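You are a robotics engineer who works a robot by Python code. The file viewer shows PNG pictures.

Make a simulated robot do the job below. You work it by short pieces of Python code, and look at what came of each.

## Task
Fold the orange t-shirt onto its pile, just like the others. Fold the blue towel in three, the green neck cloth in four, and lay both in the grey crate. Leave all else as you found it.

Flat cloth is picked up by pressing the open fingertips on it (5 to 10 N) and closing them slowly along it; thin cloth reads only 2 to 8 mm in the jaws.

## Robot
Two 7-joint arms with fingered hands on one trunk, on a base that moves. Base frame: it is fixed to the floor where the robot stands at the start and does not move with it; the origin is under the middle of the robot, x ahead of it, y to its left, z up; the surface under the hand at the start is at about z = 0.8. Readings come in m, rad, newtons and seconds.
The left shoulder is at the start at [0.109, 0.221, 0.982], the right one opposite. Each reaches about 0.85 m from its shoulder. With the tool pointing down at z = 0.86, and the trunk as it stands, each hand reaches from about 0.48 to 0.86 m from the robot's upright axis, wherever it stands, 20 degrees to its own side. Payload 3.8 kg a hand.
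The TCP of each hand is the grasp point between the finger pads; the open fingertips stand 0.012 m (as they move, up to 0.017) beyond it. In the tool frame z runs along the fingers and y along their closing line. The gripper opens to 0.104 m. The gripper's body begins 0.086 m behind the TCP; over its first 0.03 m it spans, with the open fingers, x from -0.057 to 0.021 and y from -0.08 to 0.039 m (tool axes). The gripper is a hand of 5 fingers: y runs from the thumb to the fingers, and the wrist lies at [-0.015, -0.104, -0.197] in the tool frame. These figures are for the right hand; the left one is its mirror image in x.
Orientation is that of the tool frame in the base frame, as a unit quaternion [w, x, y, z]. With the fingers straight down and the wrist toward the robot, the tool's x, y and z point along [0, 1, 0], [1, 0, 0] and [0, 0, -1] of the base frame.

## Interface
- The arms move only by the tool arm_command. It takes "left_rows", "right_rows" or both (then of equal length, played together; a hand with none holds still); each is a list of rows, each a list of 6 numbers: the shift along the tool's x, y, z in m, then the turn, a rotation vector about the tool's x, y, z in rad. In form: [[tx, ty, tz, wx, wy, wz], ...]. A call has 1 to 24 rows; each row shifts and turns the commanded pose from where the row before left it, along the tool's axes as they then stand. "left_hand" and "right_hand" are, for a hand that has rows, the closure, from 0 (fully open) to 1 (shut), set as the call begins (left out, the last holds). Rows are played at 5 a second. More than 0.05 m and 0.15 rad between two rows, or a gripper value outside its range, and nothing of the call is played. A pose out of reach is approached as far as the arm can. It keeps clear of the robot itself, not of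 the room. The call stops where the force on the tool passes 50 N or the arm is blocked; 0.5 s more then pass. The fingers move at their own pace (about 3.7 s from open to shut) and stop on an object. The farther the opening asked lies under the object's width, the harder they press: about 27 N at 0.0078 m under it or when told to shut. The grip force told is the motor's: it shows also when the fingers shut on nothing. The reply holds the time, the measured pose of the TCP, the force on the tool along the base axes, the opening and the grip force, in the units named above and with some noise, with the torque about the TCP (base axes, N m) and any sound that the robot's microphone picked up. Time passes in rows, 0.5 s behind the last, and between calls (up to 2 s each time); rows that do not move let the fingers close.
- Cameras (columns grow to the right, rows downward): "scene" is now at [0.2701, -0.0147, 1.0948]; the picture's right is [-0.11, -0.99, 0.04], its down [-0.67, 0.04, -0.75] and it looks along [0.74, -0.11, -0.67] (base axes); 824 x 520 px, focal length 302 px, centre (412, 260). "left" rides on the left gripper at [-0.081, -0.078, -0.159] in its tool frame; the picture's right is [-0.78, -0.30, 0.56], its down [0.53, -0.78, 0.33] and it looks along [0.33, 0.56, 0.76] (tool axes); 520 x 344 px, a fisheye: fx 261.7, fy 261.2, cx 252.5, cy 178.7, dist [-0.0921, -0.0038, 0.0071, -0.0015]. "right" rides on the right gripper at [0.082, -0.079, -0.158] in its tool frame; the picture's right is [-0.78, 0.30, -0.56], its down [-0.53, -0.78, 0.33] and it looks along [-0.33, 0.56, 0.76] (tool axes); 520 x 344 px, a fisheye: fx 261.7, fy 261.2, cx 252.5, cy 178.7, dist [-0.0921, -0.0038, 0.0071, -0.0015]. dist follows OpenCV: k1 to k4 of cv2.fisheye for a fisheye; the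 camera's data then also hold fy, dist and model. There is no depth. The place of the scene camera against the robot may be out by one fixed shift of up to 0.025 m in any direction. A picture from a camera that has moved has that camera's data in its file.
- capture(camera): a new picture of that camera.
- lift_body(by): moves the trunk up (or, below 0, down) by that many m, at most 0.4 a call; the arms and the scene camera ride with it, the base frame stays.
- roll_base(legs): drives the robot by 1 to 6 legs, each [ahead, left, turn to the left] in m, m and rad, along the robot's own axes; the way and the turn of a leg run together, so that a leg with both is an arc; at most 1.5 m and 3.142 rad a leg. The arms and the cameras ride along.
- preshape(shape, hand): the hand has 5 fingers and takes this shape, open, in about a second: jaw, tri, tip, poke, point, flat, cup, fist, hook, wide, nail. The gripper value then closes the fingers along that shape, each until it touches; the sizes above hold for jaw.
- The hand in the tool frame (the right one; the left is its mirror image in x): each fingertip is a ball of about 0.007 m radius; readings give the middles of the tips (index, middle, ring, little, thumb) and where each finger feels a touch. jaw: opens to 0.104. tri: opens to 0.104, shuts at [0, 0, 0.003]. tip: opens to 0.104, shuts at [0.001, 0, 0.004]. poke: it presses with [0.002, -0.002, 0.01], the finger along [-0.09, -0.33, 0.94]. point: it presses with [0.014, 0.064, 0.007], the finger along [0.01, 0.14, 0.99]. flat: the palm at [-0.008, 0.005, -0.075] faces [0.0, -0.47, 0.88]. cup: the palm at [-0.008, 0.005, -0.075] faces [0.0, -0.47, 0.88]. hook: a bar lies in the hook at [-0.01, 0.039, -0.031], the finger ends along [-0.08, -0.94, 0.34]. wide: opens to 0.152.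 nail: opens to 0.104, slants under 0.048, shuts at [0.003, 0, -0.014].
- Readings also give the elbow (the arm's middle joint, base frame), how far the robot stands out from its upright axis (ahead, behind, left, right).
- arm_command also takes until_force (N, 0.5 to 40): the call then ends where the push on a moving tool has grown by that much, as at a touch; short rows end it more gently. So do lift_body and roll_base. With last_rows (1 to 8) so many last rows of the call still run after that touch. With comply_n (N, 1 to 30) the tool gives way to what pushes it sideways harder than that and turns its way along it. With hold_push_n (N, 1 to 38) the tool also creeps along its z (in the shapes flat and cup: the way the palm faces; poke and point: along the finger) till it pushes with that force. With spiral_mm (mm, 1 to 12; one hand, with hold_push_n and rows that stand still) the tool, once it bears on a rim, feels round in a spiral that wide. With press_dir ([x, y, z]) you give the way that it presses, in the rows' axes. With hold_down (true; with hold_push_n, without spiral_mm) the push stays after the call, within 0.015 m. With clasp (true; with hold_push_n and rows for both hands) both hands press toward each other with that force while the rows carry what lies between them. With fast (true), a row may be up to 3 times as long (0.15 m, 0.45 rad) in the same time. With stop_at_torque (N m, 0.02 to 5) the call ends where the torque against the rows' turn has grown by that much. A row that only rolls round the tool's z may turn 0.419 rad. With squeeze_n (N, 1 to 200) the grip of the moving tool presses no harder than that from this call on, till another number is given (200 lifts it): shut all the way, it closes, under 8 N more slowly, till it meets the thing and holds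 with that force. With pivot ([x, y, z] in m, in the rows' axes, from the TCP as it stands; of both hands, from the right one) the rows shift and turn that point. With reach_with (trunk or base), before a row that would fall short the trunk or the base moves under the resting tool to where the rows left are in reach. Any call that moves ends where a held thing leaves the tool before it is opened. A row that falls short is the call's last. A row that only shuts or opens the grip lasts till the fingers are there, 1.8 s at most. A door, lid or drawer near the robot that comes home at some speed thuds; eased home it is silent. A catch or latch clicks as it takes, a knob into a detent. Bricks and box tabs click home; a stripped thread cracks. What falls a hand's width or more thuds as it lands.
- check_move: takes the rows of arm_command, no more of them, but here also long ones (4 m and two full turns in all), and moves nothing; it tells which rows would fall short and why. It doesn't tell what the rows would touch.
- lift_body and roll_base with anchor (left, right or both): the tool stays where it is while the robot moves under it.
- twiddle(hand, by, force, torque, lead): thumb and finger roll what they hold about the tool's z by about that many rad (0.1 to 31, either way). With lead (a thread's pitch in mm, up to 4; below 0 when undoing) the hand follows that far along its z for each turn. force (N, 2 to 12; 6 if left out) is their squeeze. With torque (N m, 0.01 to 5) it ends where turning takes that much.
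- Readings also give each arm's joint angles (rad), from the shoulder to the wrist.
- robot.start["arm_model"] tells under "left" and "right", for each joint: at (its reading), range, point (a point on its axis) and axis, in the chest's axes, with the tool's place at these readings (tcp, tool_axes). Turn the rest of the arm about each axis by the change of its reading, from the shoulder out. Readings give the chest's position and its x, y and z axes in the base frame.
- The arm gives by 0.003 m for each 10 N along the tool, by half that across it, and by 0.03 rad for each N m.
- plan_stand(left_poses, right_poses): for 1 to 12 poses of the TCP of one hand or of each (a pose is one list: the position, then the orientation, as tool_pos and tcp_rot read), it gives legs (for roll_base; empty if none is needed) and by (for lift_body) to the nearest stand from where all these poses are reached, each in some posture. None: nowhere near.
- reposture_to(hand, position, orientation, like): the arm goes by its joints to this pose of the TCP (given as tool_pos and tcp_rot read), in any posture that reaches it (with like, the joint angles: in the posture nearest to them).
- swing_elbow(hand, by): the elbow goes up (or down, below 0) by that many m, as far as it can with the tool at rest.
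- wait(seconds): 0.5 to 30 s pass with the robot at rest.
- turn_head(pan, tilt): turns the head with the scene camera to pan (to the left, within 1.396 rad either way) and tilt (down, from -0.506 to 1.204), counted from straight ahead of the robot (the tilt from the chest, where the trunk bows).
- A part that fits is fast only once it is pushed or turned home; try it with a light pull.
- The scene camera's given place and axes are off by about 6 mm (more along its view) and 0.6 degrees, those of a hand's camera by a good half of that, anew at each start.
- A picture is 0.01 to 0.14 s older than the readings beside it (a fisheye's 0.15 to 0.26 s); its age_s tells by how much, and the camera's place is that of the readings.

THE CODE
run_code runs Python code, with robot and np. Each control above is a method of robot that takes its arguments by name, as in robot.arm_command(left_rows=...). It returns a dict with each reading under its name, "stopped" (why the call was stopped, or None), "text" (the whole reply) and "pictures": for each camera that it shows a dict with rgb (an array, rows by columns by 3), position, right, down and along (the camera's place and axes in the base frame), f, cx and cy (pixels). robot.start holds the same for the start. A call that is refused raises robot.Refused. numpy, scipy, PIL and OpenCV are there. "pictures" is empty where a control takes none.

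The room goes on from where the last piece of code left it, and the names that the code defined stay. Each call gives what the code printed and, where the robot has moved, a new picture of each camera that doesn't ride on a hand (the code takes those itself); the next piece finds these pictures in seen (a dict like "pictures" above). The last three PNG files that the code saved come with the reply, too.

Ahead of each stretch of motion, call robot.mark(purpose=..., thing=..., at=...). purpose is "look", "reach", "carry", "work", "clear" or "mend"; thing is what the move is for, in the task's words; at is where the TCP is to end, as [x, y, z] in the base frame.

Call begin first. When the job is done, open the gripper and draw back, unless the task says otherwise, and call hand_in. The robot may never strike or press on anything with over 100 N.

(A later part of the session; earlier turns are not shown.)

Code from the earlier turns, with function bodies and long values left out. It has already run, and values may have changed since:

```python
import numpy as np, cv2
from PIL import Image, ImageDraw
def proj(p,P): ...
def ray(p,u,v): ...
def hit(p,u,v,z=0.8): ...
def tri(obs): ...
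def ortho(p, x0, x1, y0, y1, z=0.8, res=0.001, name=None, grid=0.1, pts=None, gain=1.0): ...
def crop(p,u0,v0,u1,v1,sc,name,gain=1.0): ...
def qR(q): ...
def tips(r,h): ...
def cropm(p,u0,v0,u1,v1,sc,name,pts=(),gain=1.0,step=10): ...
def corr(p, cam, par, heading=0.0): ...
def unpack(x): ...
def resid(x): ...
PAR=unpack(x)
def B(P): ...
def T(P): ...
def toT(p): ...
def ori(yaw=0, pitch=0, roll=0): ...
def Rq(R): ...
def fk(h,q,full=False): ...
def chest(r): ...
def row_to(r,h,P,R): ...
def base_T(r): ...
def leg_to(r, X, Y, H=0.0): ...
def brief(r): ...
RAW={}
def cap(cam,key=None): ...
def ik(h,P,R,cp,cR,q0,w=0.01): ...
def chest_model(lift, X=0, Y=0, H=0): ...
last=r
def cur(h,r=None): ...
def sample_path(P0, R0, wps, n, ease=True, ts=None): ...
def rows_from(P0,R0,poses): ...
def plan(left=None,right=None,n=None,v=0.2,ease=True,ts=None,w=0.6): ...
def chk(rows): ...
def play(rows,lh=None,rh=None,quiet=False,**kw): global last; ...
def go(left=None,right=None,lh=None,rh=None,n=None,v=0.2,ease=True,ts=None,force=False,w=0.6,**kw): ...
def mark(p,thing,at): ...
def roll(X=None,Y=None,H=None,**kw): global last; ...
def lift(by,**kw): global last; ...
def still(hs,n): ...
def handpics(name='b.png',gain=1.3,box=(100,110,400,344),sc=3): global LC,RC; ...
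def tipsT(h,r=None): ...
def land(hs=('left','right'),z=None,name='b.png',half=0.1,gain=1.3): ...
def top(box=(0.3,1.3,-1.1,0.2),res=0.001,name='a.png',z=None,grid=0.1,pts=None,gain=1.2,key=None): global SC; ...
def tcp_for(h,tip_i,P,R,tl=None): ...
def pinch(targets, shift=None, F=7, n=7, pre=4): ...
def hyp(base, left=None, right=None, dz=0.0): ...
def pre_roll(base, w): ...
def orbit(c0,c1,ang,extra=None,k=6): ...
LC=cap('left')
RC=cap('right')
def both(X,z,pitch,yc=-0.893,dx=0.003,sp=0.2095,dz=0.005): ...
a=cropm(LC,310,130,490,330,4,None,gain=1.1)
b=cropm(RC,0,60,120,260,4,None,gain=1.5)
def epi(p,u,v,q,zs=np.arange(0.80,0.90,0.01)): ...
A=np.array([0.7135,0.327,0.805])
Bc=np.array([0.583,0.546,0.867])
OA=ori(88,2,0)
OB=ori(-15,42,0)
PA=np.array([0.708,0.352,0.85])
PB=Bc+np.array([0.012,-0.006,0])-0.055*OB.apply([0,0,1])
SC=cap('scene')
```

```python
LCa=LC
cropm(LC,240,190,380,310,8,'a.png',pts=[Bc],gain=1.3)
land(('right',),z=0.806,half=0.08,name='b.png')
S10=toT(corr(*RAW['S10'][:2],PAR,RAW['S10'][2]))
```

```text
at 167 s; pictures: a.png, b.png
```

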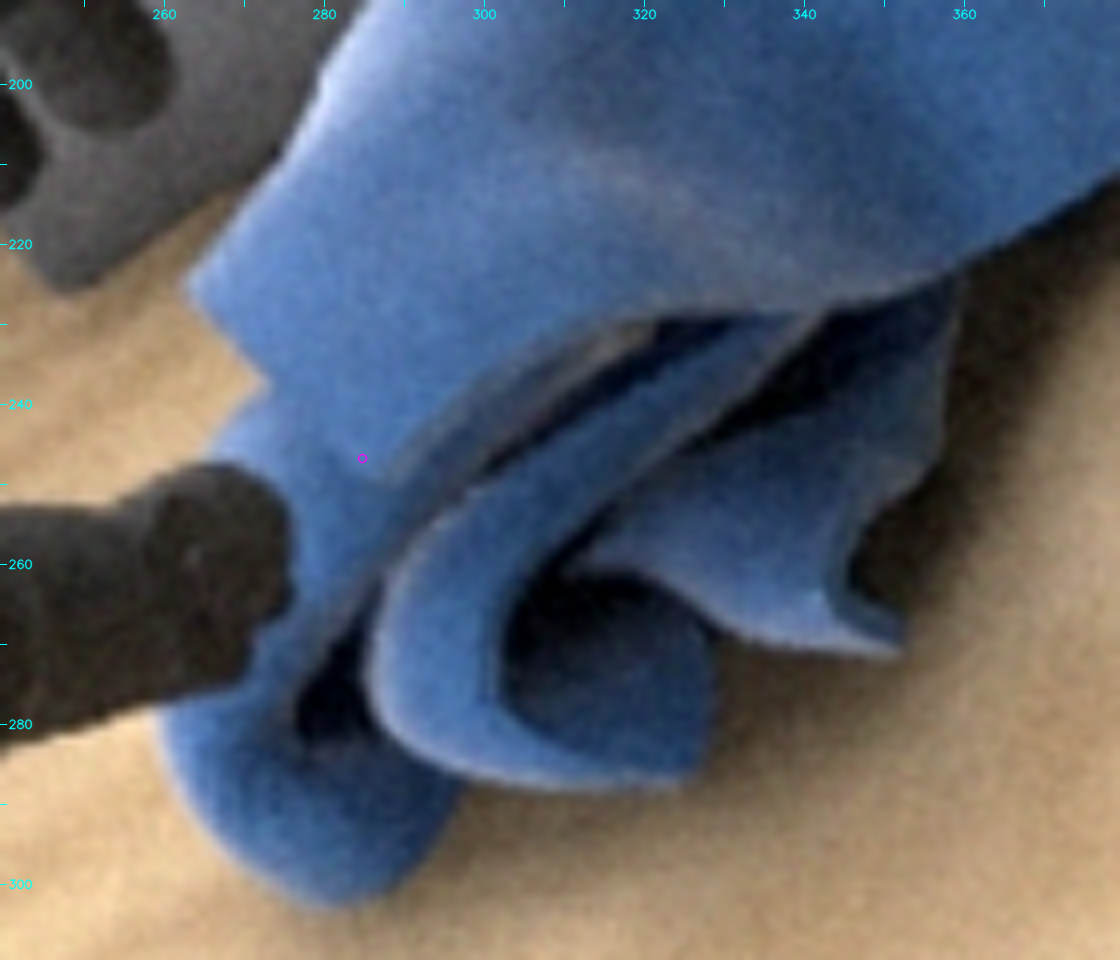

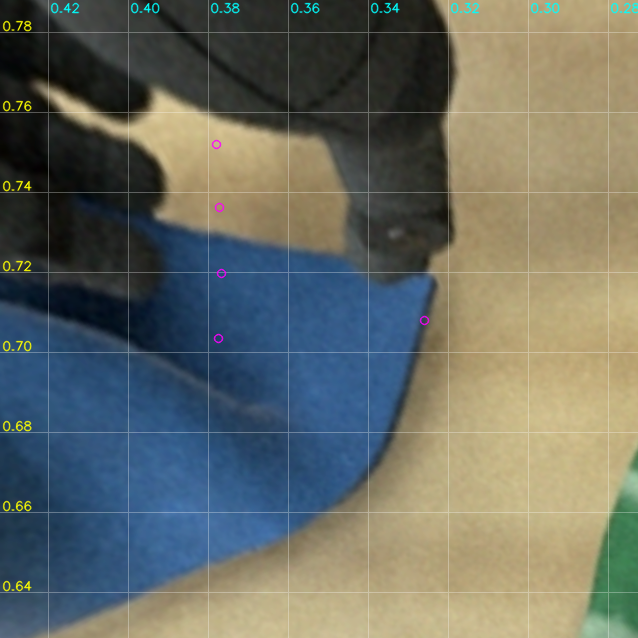

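```python
print('B',tri([(S10,277.5,241.5),(LC,288,250),(SC,296,283)]))
print('roll1 rim',tri([(S10,271,242),(LC,277,272)]))
print('roll2 apex',tri([(S10,277.3,248),(LC,286,274)]))
print('roll2 top',tri([(S10,285,243),(LC,293,256)]))
print('tip2',tri([(S10,295,266.5),(LC,327,286)]),'tip3',tri([(S10,311.5,269.5),(LC,352,270)]))
print('kink',tri([(S10,276,213.5),(LC,263,226)]))
for uv in[(300,241),(305,241.5),(320,243)]:
    print(uv,[ (round(z,3),np.round(hit(S10,*uv,z)[:2],3).tolist(),np.round(proj(LC,hit(S10,*uv,z))).tolist()) for z in(0.845,0.855,0.865,0.875)])
print(tipsT('left'))
```

```text
B (array([0.5866, 0.5474, 0.8614]), [array([-0.4,  1. ]), array([-1.7, -0. ]), array([ 1.1, -0.4])])
roll1 rim (array([0.6128, 0.5753, 0.8312]), [array([0.2, 0.1]), array([-0.3, -0. ])])
roll2 apex (array([0.6058, 0.5666, 0.8255]), [array([-0.8, -0.5]), array([1.4, 0.1])])
roll2 top (array([0.6045, 0.5483, 0.8402]), [array([-0.7, -0.5]), array([1.4, 0.1])])
tip2 (array([0.5888, 0.541 , 0.7938]), [array([0.3, 0.3]), array([-0.7, -0.2])]) tip3 (array([0.5798, 0.5098, 0.7985]), [array([0.1, 0.1]), array([-0.3, -0.1])])
kink (array([0.6355, 0.5577, 0.8752]), [array([-0.1, -0.1]), array([ 0.2, -0. ])])
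(300, 241) [(0.845, [0.604, 0.521], [314.0, 237.0]), (0.855, [0.595, 0.516], [315.0, 231.0]), (0.865, [0.587, 0.511], [317.0, 223.0]), (0.875, [0.578, 0.506], [318.0, 215.0])]
(305, 241.5) [(0.845, [0.603, 0.513], [321.0, 233.0]), (0.855, [0.594, 0.508], [322.0, 226.0]), (0.865, [0.586, 0.503], [324.0, 218.0]), (0.875, [0.577, 0.499], [325.0, 210.0])]
(320, 243) [(0.845, [0.6, 0.488], [342.0, 218.0]), (0.855, [0.591, 0.484], [344.0, 211.0]), (0.865, [0.583, 0.48], [345.0, 203.0]), (0.875, [0.574, 0.476], [347.0, 195.0])]
[[0.5776 0.5393 0.9214]
 [0.5826 0.555  0.9224]
 [0.5839 0.5725 0.9251]
 [0.5825 0.5868 0.9366]
 [0.5442 0.5554 0.8908]]
at 167 s; pictures: none, as the robot has not moved
```

```python
PB=np.array([0.603,0.5395,0.864])
mark("reach","blue towel",PB)
go(left=[(PB+[-0.03,0.008,0.006],OB),(PB,OB)],right=[([0.706,0.353,0.835],OA),([0.705,0.354,0.824],OA)],n=7,ts=[0.6,1.0])
LC=cap('left');cropm(LC,200,170,380,310,7,'a.png',gain=1.3);
```

```text
t 168.6 stopped: None base [0.1204 0.352  0.0039] chest [0.1106 0.3523 1.2142] bow 0.076 trunk [-0.286, 0.17]
  left [0.6038 0.5389 0.8645] F [-0.1297 -0.3364  0.6   ] gap 0.0317 grip 0.2 q [0.644, 1.196, -1.36, 2.051, -0.934, -0.728, 2.047]
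  right [0.7058 0.3539 0.824 ] F [0.0976 0.0218 0.1   ] gap 0.0365 grip 0.1 q [1.068, 0.026, -0.705, 0.618, 1.244, -1.258, -1.309]
  > left joints allow a turn about the tool's z of: [0.698, -2.967]
  > right joints allow a turn about the tool's z of: [2.618, 0.0]
at 169 s; pictures: scene, a.png
```

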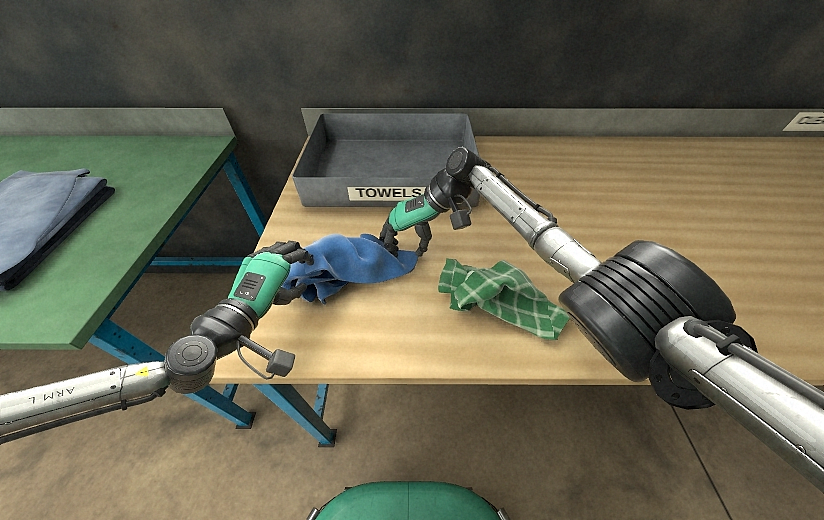

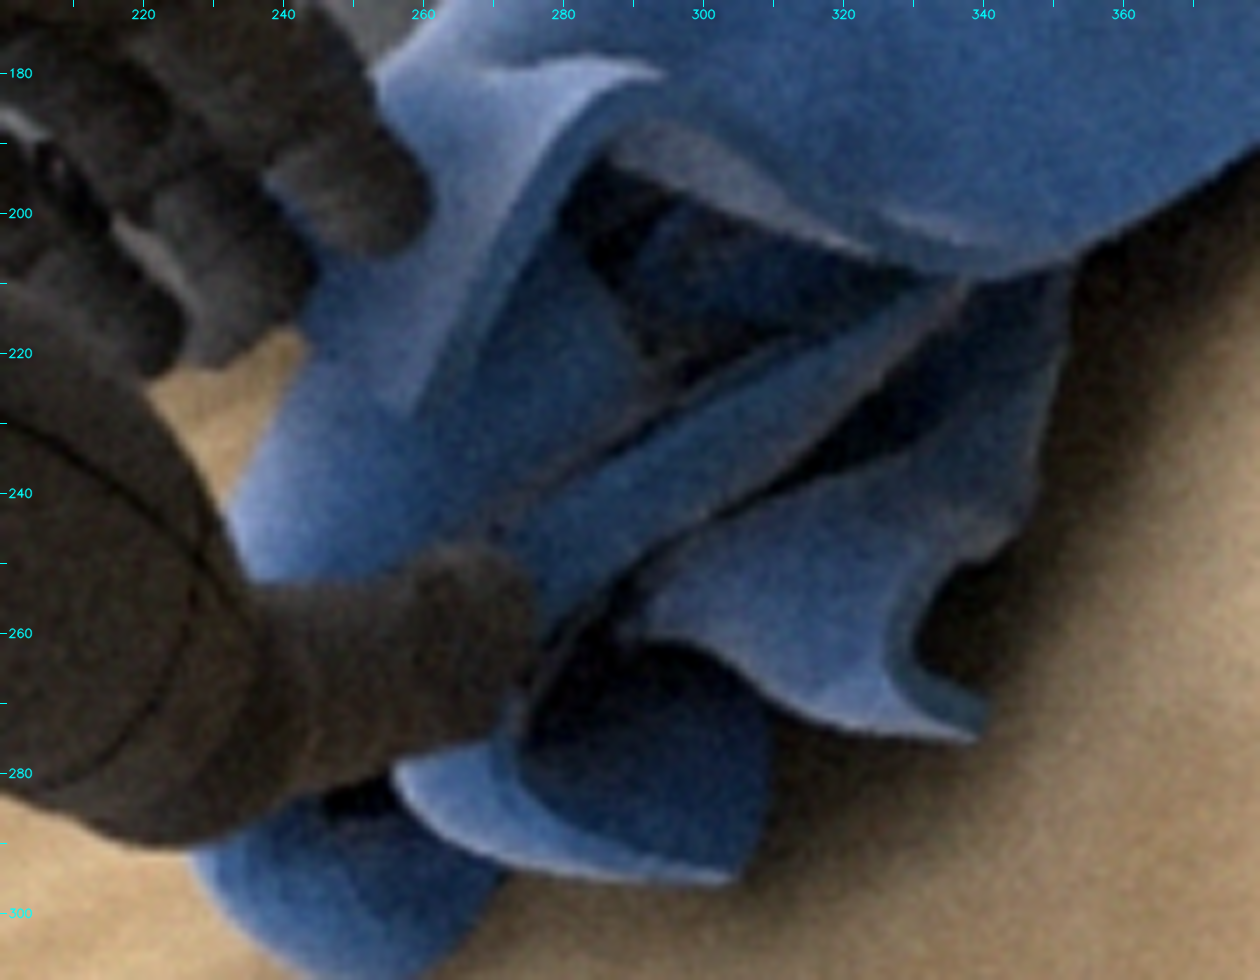

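```python
SC=cap('scene');cropm(SC,260,230,370,320,9,'a.png',gain=1.3,pts=list(tipsT('left'))+[cur('left')[0]])
print(proj(LC,cur('left')[0]),proj(LC,tipsT('left')))
d=ray(LC,258,229)
for t in(0.185,0.195,0.205,0.215,0.225): P=LC['position']+t*d; print(P,proj(SC,P))
```

```text
[253.6206 226.2042] [[253.5871 198.7191]
 [237.3463 207.5093]
 [219.0202 216.9708]
 [197.2126 217.3442]
 [264.9263 256.2196]]
[0.5933 0.5357 0.8646] [303.8633 278.3127]
[0.6025 0.5375 0.8611] [304.6134 275.5025]
[0.6117 0.5393 0.8576] [305.3405 272.7787]
[0.6209 0.541  0.8541] [306.0456 270.1375]
[0.6301 0.5428 0.8506] [306.7296 267.5752]
at 169 s; pictures: a.png
```

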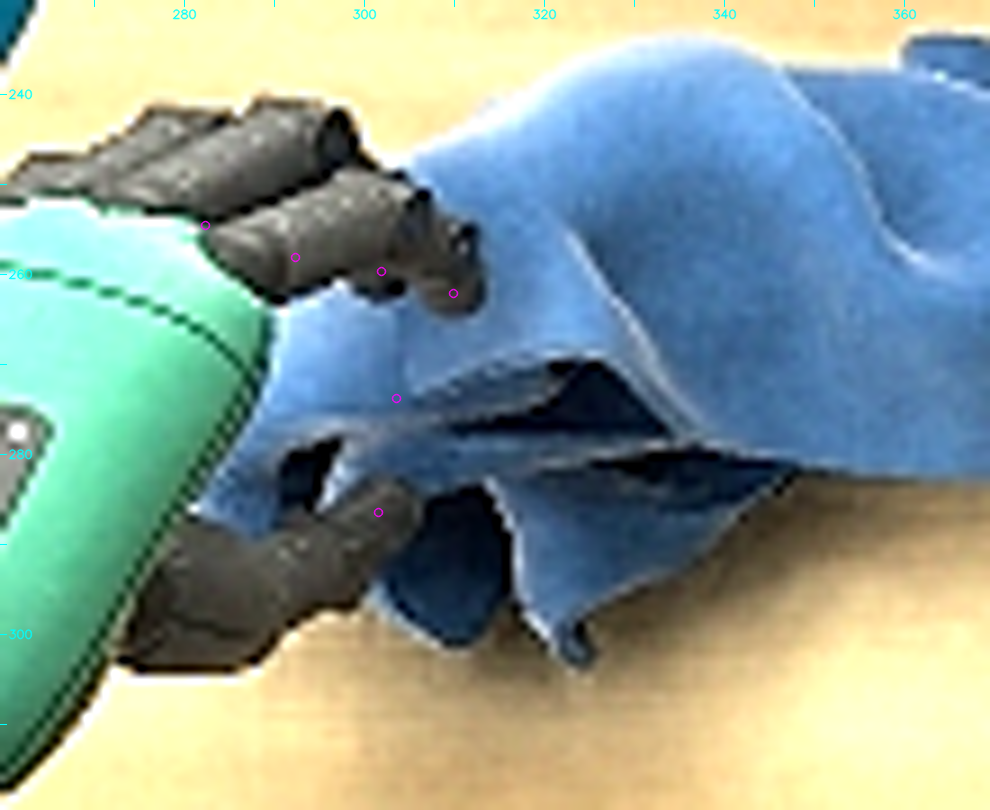

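```python
OB=ori(-15,60,0)
go(left=[([0.597,0.542,0.867],OB)],lh=0.61,n=5)
LC=cap('left');SC=cap('scene')
a=cropm(LC,200,170,380,310,5,None,gain=1.3,pts=[cur('left')[0]]);b=cropm(SC,260,230,360,330,7,None,gain=1.3,pts=list(tipsT('left'))+[cur('left')[0]])
Image.fromarray(np.hstack([a,b])).save('a.png');print(tipsT('left'))
```

```text
t 169.9 stopped: None base [0.1204 0.352  0.0039] chest [0.1107 0.3523 1.2142] bow 0.076 trunk [-0.286, 0.17]
  left [0.5968 0.542  0.8666] F [-0.0103 -0.4122  0.8   ] gap 0.039 grip 0.1 q [0.522, 1.108, -1.375, 1.887, -1.478, -0.979, 2.421]
  right [0.7059 0.3537 0.824 ] F [ 0.1194 -0.0758  0.1   ] gap 0.0365 grip 0.0 q [1.068, 0.028, -0.705, 0.62, 1.244, -1.258, -1.307]
  > left joints allow a turn about the tool's z of: [1.92, -3.491]
[[0.6117 0.5319 0.8883]
 [0.6157 0.5484 0.8879]
 [0.6168 0.5647 0.8908]
 [0.6118 0.5815 0.8975]
 [0.5863 0.545  0.8412]]
at 170 s; pictures: scene, a.png
```

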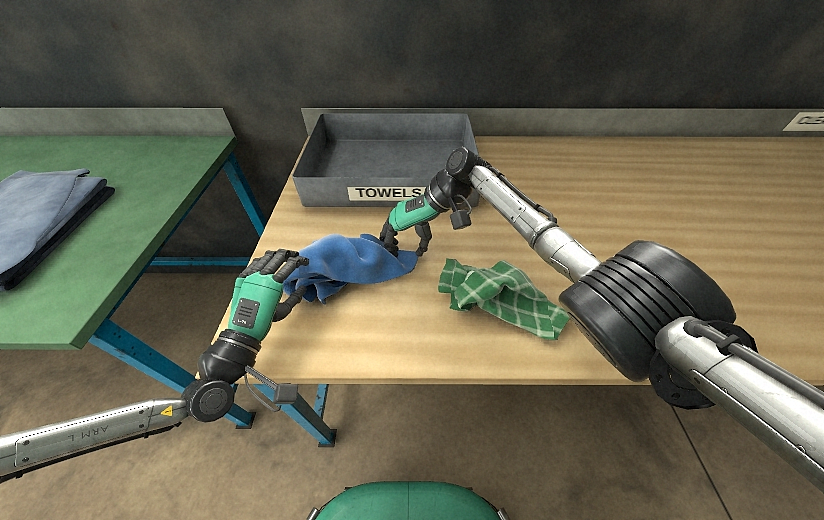

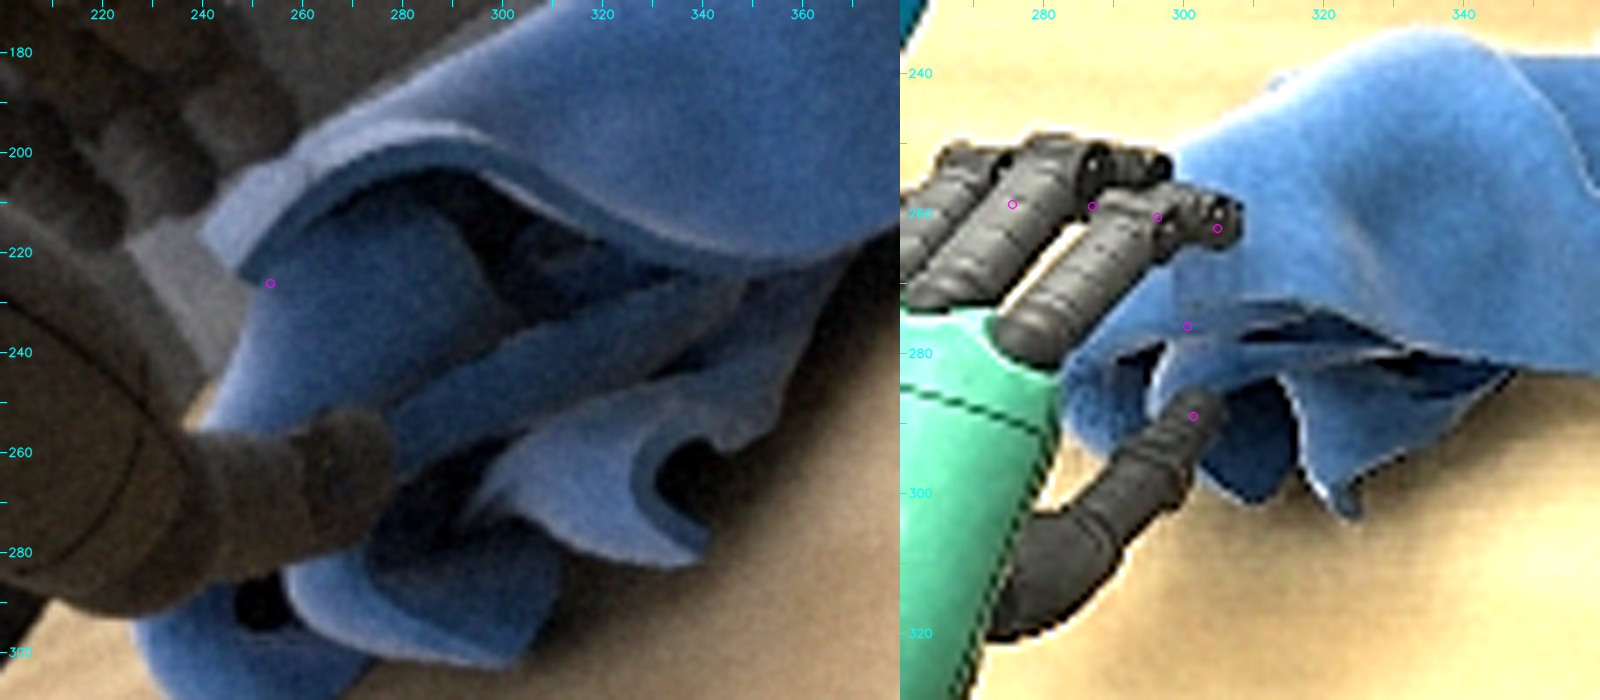

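```python
print(tri([(LC,247,224),(SC,298.5,278)]),tri([(LC,288,199),(SC,316,272.5)]))
go(left=[([0.612,0.529,0.8755],OB)],n=3,quiet=True)
LC=cap('left');a=cropm(LC,200,170,380,310,5,None,gain=1.3)
play(still(['left'],8),lh=1)
print(last['left_fingertips'])
LC=cap('left');b=cropm(LC,200,170,380,310,5,None,gain=1.3)
Image.fromarray(np.hstack([a,b])).save('a.png')
land(('right',),z=0.806,half=0.08,name='b.png')
```

```text
(array([0.5895, 0.5435, 0.8706]), [array([ 0.8, -0.2]), array([-0.4, -0. ])]) (array([0.6013, 0.5117, 0.8707]), [array([-2.9,  0.5]), array([1.2, 0.3])])
t 174.4 stopped: None base [0.1204 0.352  0.0039] chest [0.1107 0.3523 1.2142] bow 0.076 trunk [-0.286, 0.17]
  left [0.6117 0.5292 0.876 ] F [-0.0643 -0.6292  0.8   ] gap 0.0 grip 27.0 q [0.543, 1.072, -1.353, 1.888, -1.422, -0.949, 2.36]
  right [0.7059 0.3537 0.824 ] F [0.1952 0.0436 0.1   ] gap 0.0365 grip 0.1 q [1.068, 0.028, -0.705, 0.618, 1.244, -1.258, -1.307]
  > left joints allow a turn about the tool's z of: [1.92, -3.491]
[[-0.0063, 0.0065, 0.0049], [0.0106, 0.0054, 0.0062], [0.0284, -0.0004, 0.0006], [0.0429, 0.0029, -0.0118], [-0.0011, -0.0058, 0.0038]]
at 174 s; pictures: scene, a.png, b.png
```

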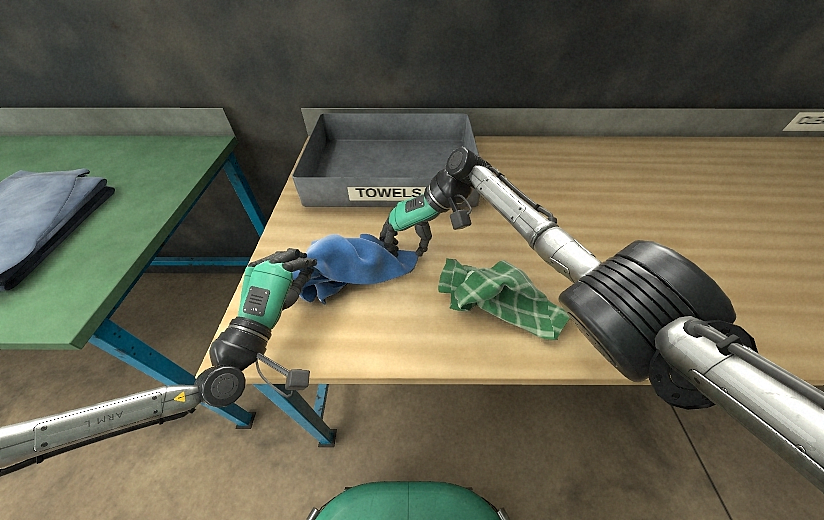

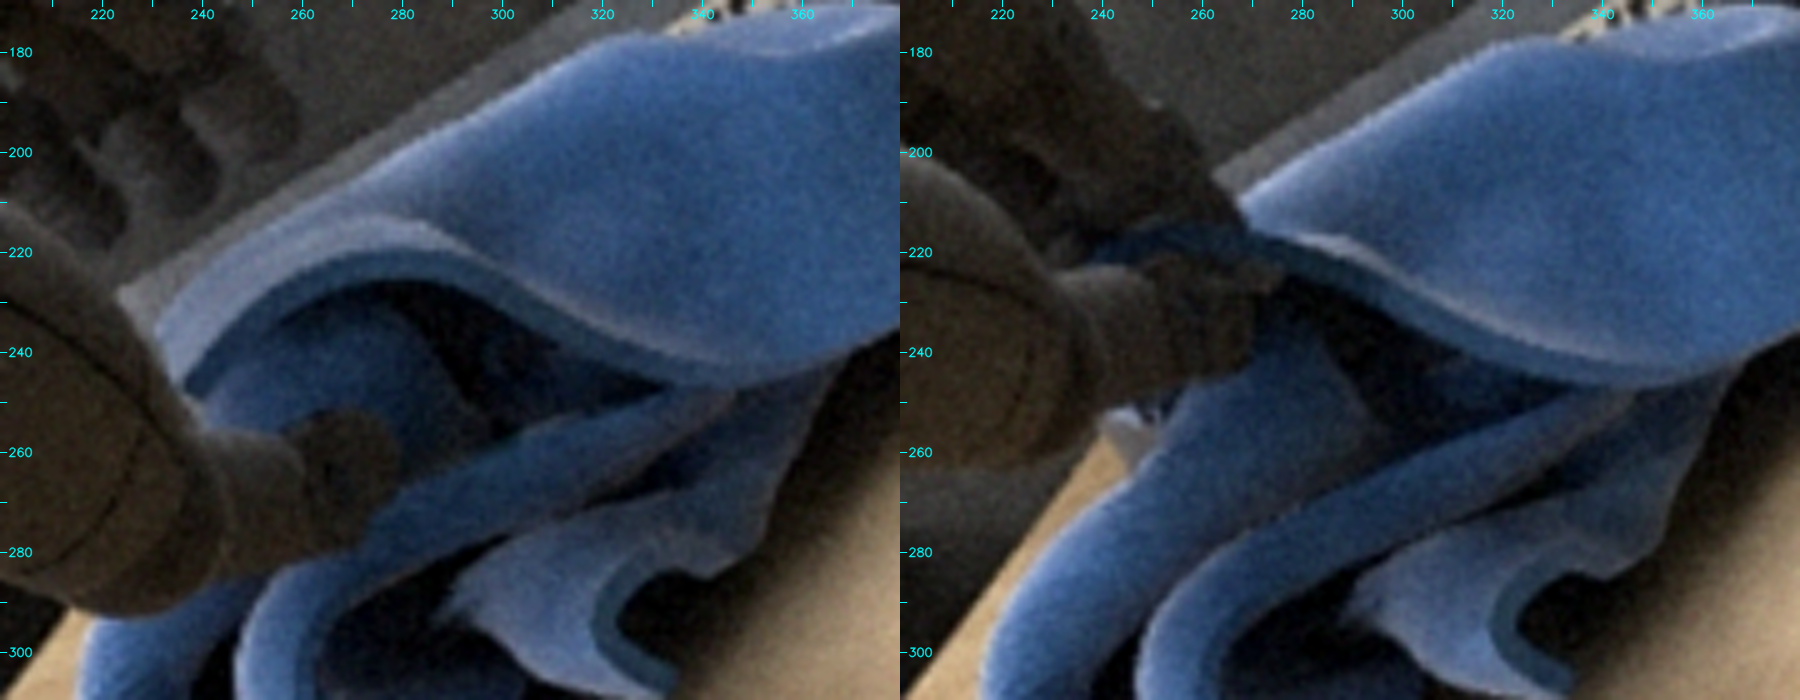

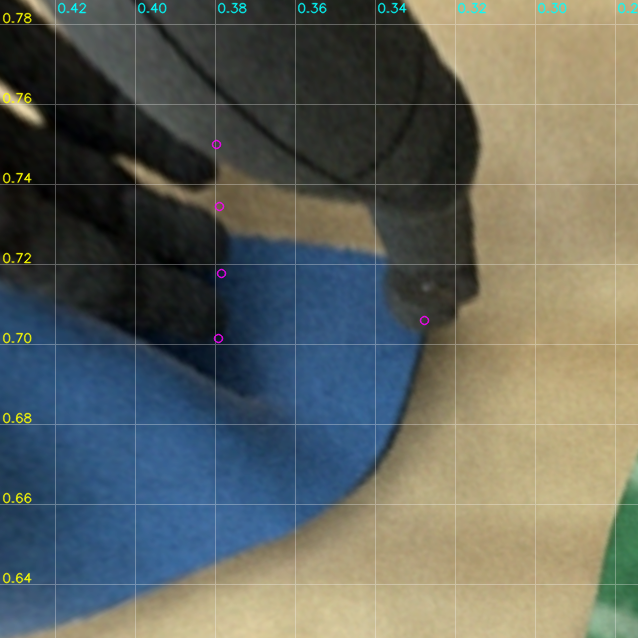

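```python
print(chk(plan(right=[([0.705,0.355,0.813],None)])))
mark("reach","blue towel",[0.705,0.355,0.816])
pinch({'right':([0.705,0.355,0.820],None)},n=9,F=7,pre=3)
print(last['right_fingertips'])
handpics(box=(140,140,380,320),sc=3)
```

```text
every row is in reach
{'right': (array([0.7057, 0.3556, 0.8171]), 7.9)} None
t 179.8 stopped: None base [0.1204 0.352  0.0039] chest [0.11   0.3524 1.2144] bow 0.076 trunk [-0.286, 0.17]
  left [0.6116 0.5291 0.8765] F [-0.1837 -0.5534  0.9   ] gap 0.0 grip 27.0 q [0.545, 1.07, -1.351, 1.888, -1.422, -0.949, 2.36]
  right [0.7058 0.3565 0.8197] F [ 0.6625 -0.6717  7.2   ] gap 0.0 grip 26.7 q [1.072, 0.014, -0.7, 0.588, 1.244, -1.244, -1.328]
  > right joints allow a turn about the tool's z of: [2.618, 0.0]
[[0.0066, 0.0058, 0.005], [-0.0128, 0.0008, 0.0037], [-0.0276, 0.0, 0.0011], [-0.0425, 0.0015, -0.0115], [0.0007, -0.008, 0.0039]]
at 180 s; pictures: scene, b.png
```

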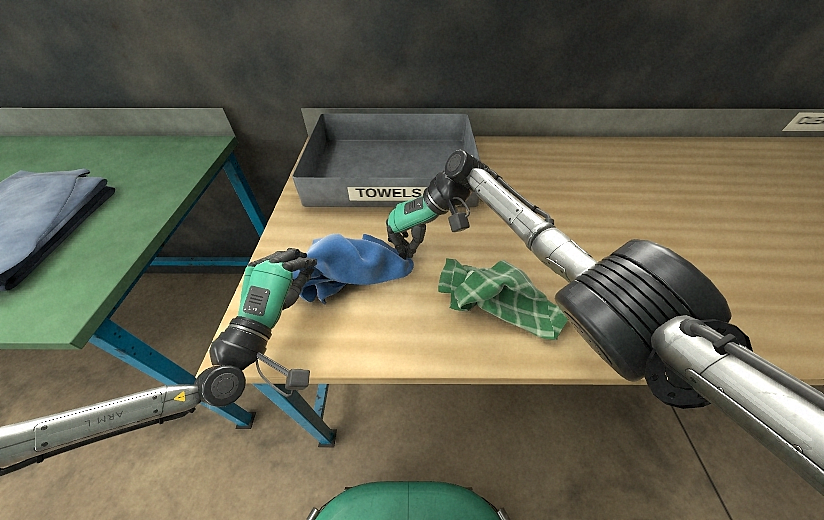

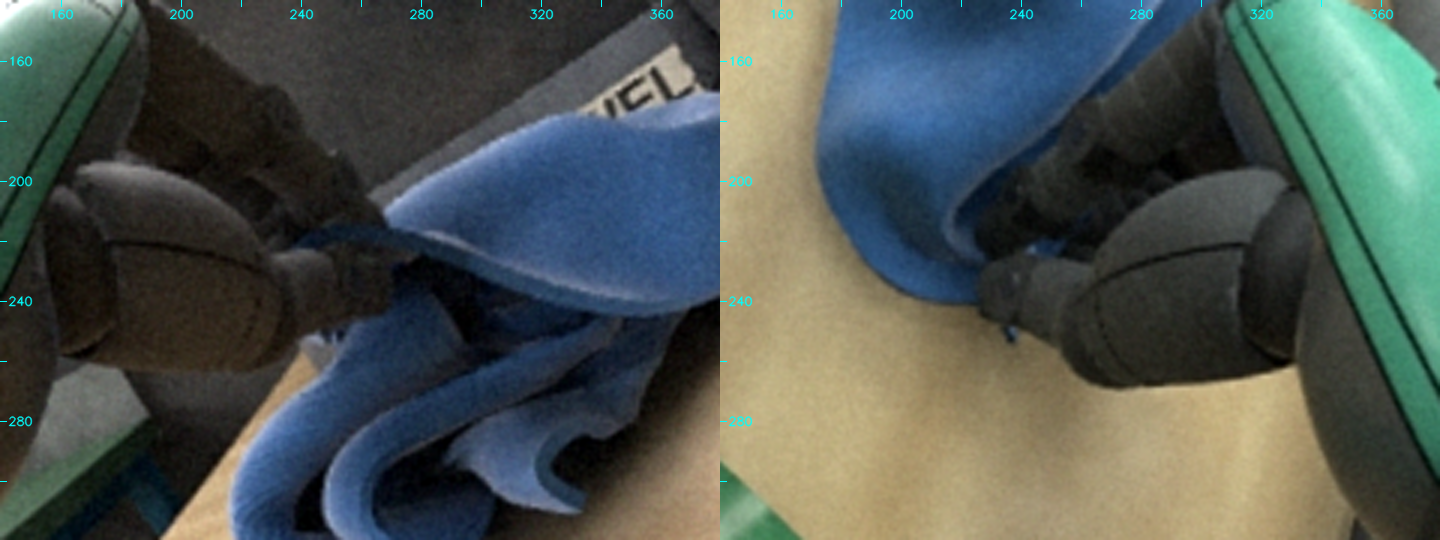

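```python
mark("work","blue towel",[0.62,0.54,1.05])
go(left=[([0.615,0.532,0.93],ori(-13,52)),([0.62,0.54,1.05],ori(-8,35))],right=[([0.69,0.345,0.89],ori(72,8)),([0.62,0.31,1.055],ori(25,28))],v=0.16,w=0.7)
handpics(box=(40,60,400,344),sc=2)
```

```text
t 182.5 stopped: None base [0.1204 0.352  0.0039] chest [0.1107 0.3523 1.2146] bow 0.076 trunk [-0.286, 0.17]
  left [0.621  0.5401 1.0497] F [ 0.1091 -0.488   0.3   ] gap 0.0 grip 27.1 q [1.005, 1.325, -1.127, 2.398, 0.147, -0.934, 1.346]
  right [0.6189 0.3103 1.0515] F [0.0643 0.6292 0.    ] gap 0.0 grip 2.9 q [0.48, 0.384, -0.475, 2.251, 0.3, -1.265, 0.34]
  > left joints allow a turn about the tool's z of: [0.524, -1.222]
  > right joints allow a turn about the tool's z of: [1.396, -3.84]
at 182 s; pictures: scene, b.png
```

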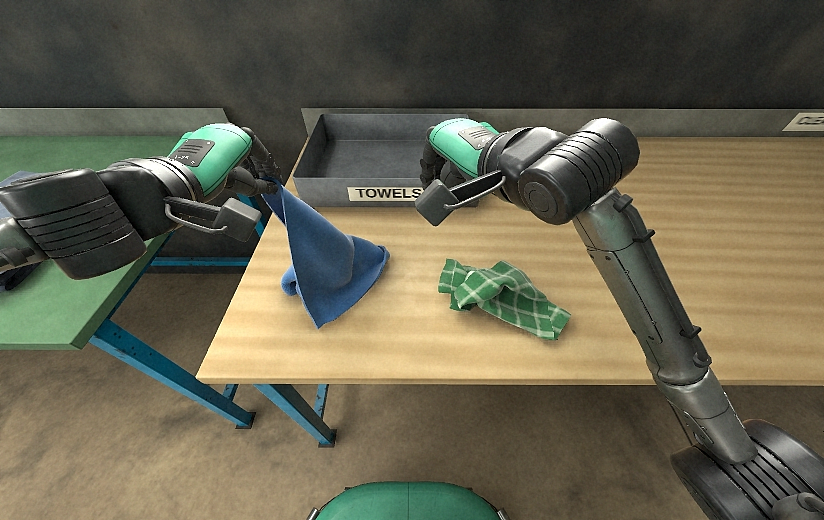

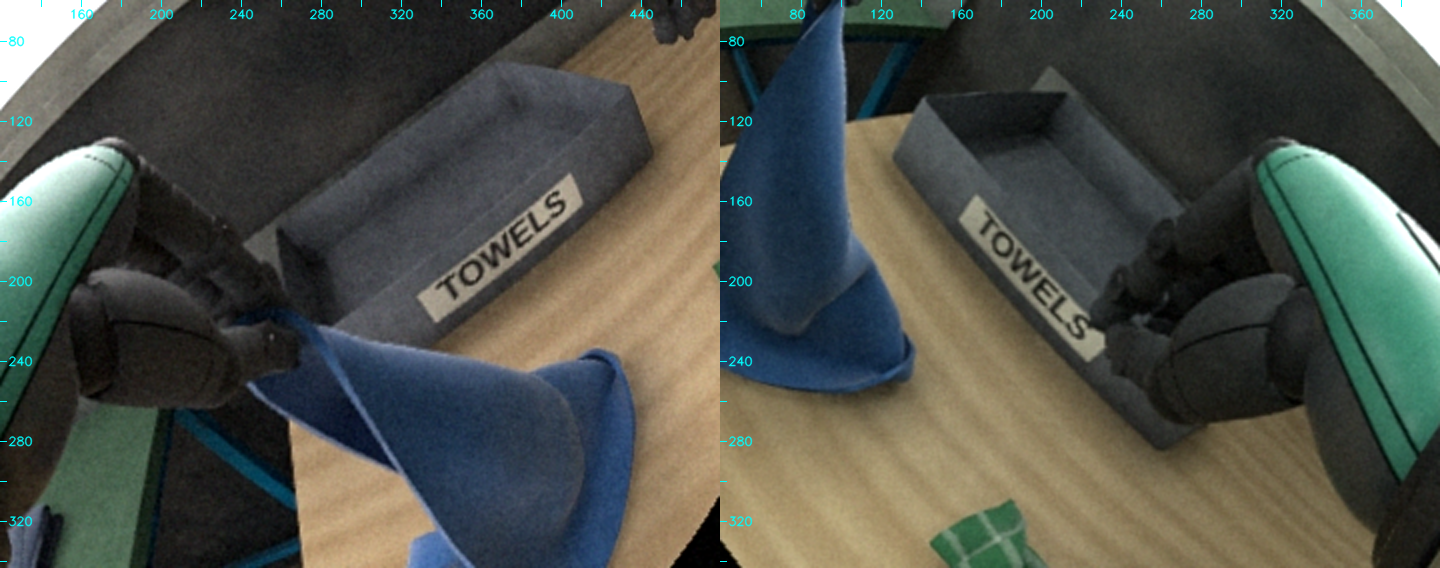

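```python
SC=cap('scene');print(hit(SC,319,328,0.803))
mark("mend","blue towel",[0.60,0.50,1.40])
lift(0.15)
go(left=[([0.60,0.50,1.40],ori(15,45))],right=[([0.58,0.24,1.15],ori(10,15,40))],rh=0.4,v=0.16,w=0.6)
handpics(box=(0,0,400,344),sc=2)
```

```text
[0.5271 0.509  0.803 ]
t 185.1 stopped: None base [0.1203 0.352  0.0039] chest [0.0885 0.3524 1.3662] bow 0.002 trunk [-0.436, 0.02]
  left [0.621  0.5399 1.1979] F [ 0.2067 -0.4661  0.2   ] gap 0.0 grip 26.9 q [0.471, 1.124, -0.63, 2.314, 0.182, -0.939, 1.072]
  right [0.6195 0.3105 1.1995] F [ 0.0758  0.1194 -0.1   ] gap 0.0 grip 2.8 q [0.433, 0.372, -0.478, 2.169, 0.312, -1.211, 0.314]
t 187.3 stopped: None base [0.1204 0.352  0.0039] chest [0.0884 0.3527 1.3661] bow 0.002 trunk [-0.436, 0.02]
  left [0.6006 0.5012 1.4015] F [-0.0103 -0.4122  0.    ] gap 0.0 grip 26.6 q [1.086, 0.593, -0.745, 2.321, 0.005, -1.868, 0.932]
  right [0.5796 0.2405 1.1516] F [ 0.4122 -0.0103 -0.2   ] gap 0.0618 grip 0.1 q [0.112, 0.447, -0.045, 2.11, 1.011, -1.114, 0.325]
  > left joints allow a turn about the tool's z of: [4.538, -0.175]
  > right joints allow a turn about the tool's z of: [2.443, -3.316]
at 187 s; pictures: scene, b.png
```

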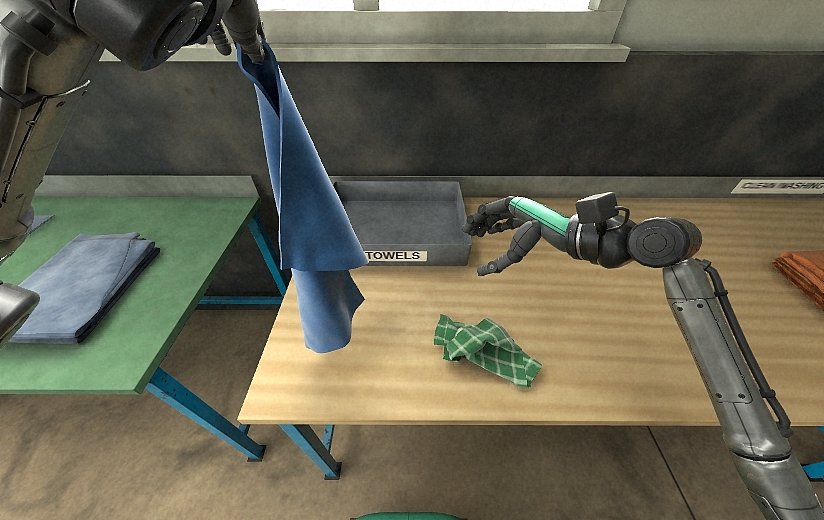

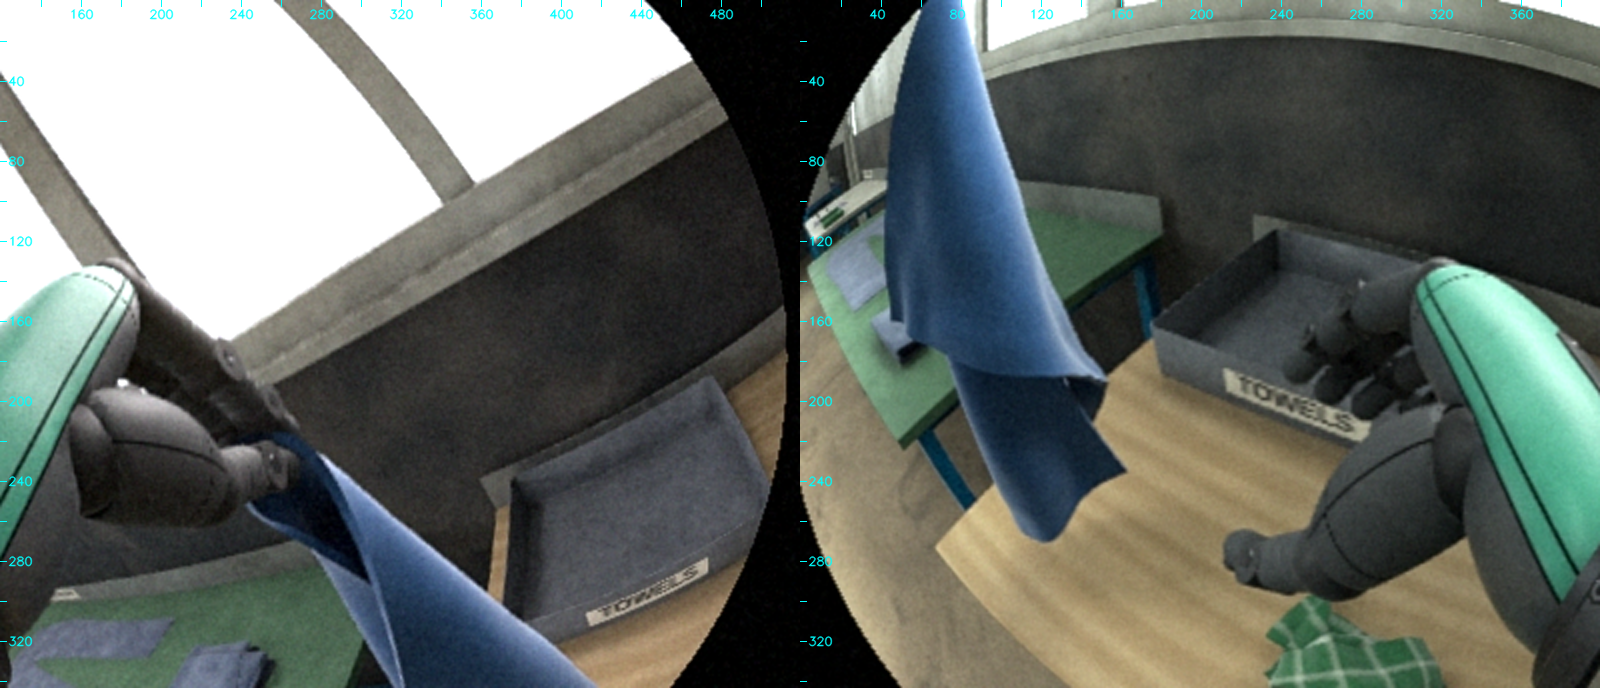

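```python
SC=cap('scene');RC=cap('right')
a=cropm(SC,225,30,385,360,3,None,gain=1.4);b=cropm(RC,20,0,200,330,3,None,gain=1.6)
Image.fromarray(np.hstack([a,b])).save('a.png')
print('A',tri([(SC,281,269),(RC,44.5,159)]))
print('right bulge',tri([(SC,368,263),(RC,153,190)]))
print('low corner',tri([(SC,365,299),(RC,163,234.5)]))
for u,v in[(295,270),(310,270.5),(330,270),(350,268)]:
    d=ray(SC,u,v);print((u,v),[(np.round(SC['position']+t*d,3).tolist(),np.round(proj(RC,SC['position']+t*d)).tolist()) for t in(0.42,0.45,0.48,0.51)])
```

```text
A (array([0.5267, 0.5255, 1.1551]), [array([-0.4, -2.1]), array([-0.3,  2.2])])
right bulge (array([0.6405, 0.4251, 1.0543]), [array([-0.5, -2.1]), array([-0.3,  2.8])])
low corner (array([0.6437, 0.4443, 0.9369]), [array([-0.5, -1.3]), array([-0. ,  1.6])])
(295, 270) [([0.499, 0.491, 1.178], [30.0, 165.0]), ([0.518, 0.502, 1.158], [44.0, 168.0]), ([0.538, 0.513, 1.137], [56.0, 170.0]), ([0.557, 0.524, 1.117], [67.0, 171.0])]
(310, 270.5) [([0.503, 0.474, 1.173], [36.0, 171.0]), ([0.523, 0.483, 1.152], [51.0, 173.0]), ([0.542, 0.493, 1.132], [64.0, 175.0]), ([0.561, 0.503, 1.111], [76.0, 177.0])]
(330, 270) [([0.509, 0.449, 1.168], [46.0, 177.0]), ([0.529, 0.457, 1.147], [62.0, 180.0]), ([0.548, 0.465, 1.126], [76.0, 182.0]), ([0.568, 0.473, 1.105], [89.0, 184.0])]
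(350, 268) [([0.515, 0.424, 1.165], [57.0, 183.0]), ([0.535, 0.43, 1.144], [75.0, 186.0]), ([0.556, 0.436, 1.123], [91.0, 188.0]), ([0.576, 0.442, 1.102], [105.0, 190.0])]
at 189 s; pictures: a.png
```

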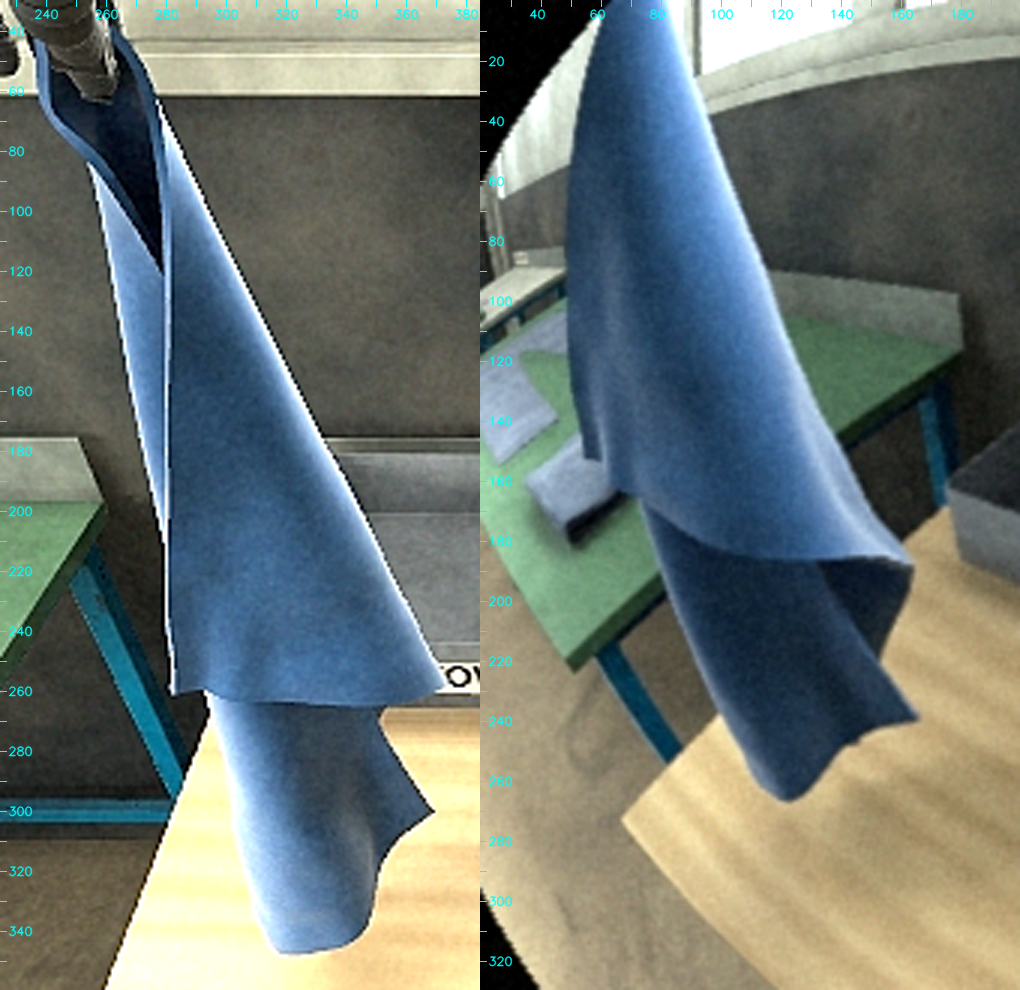

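```python
ims=[]
for i in range(4):
    r=robot.wait(seconds=0.6); 
    SC=cap('scene');RC=cap('right');print(r['clock'])
    ims.append(np.vstack([cropm(SC,245,190,385,360,3,None,gain=1.4),cropm(RC,30,120,170,290,3,None,gain=1.6)]))
last=r
Image.fromarray(np.hstack(ims)).save('a.png')
```

```text
192.0
192.6
193.2
193.8
at 194 s; pictures: scene, a.png
```

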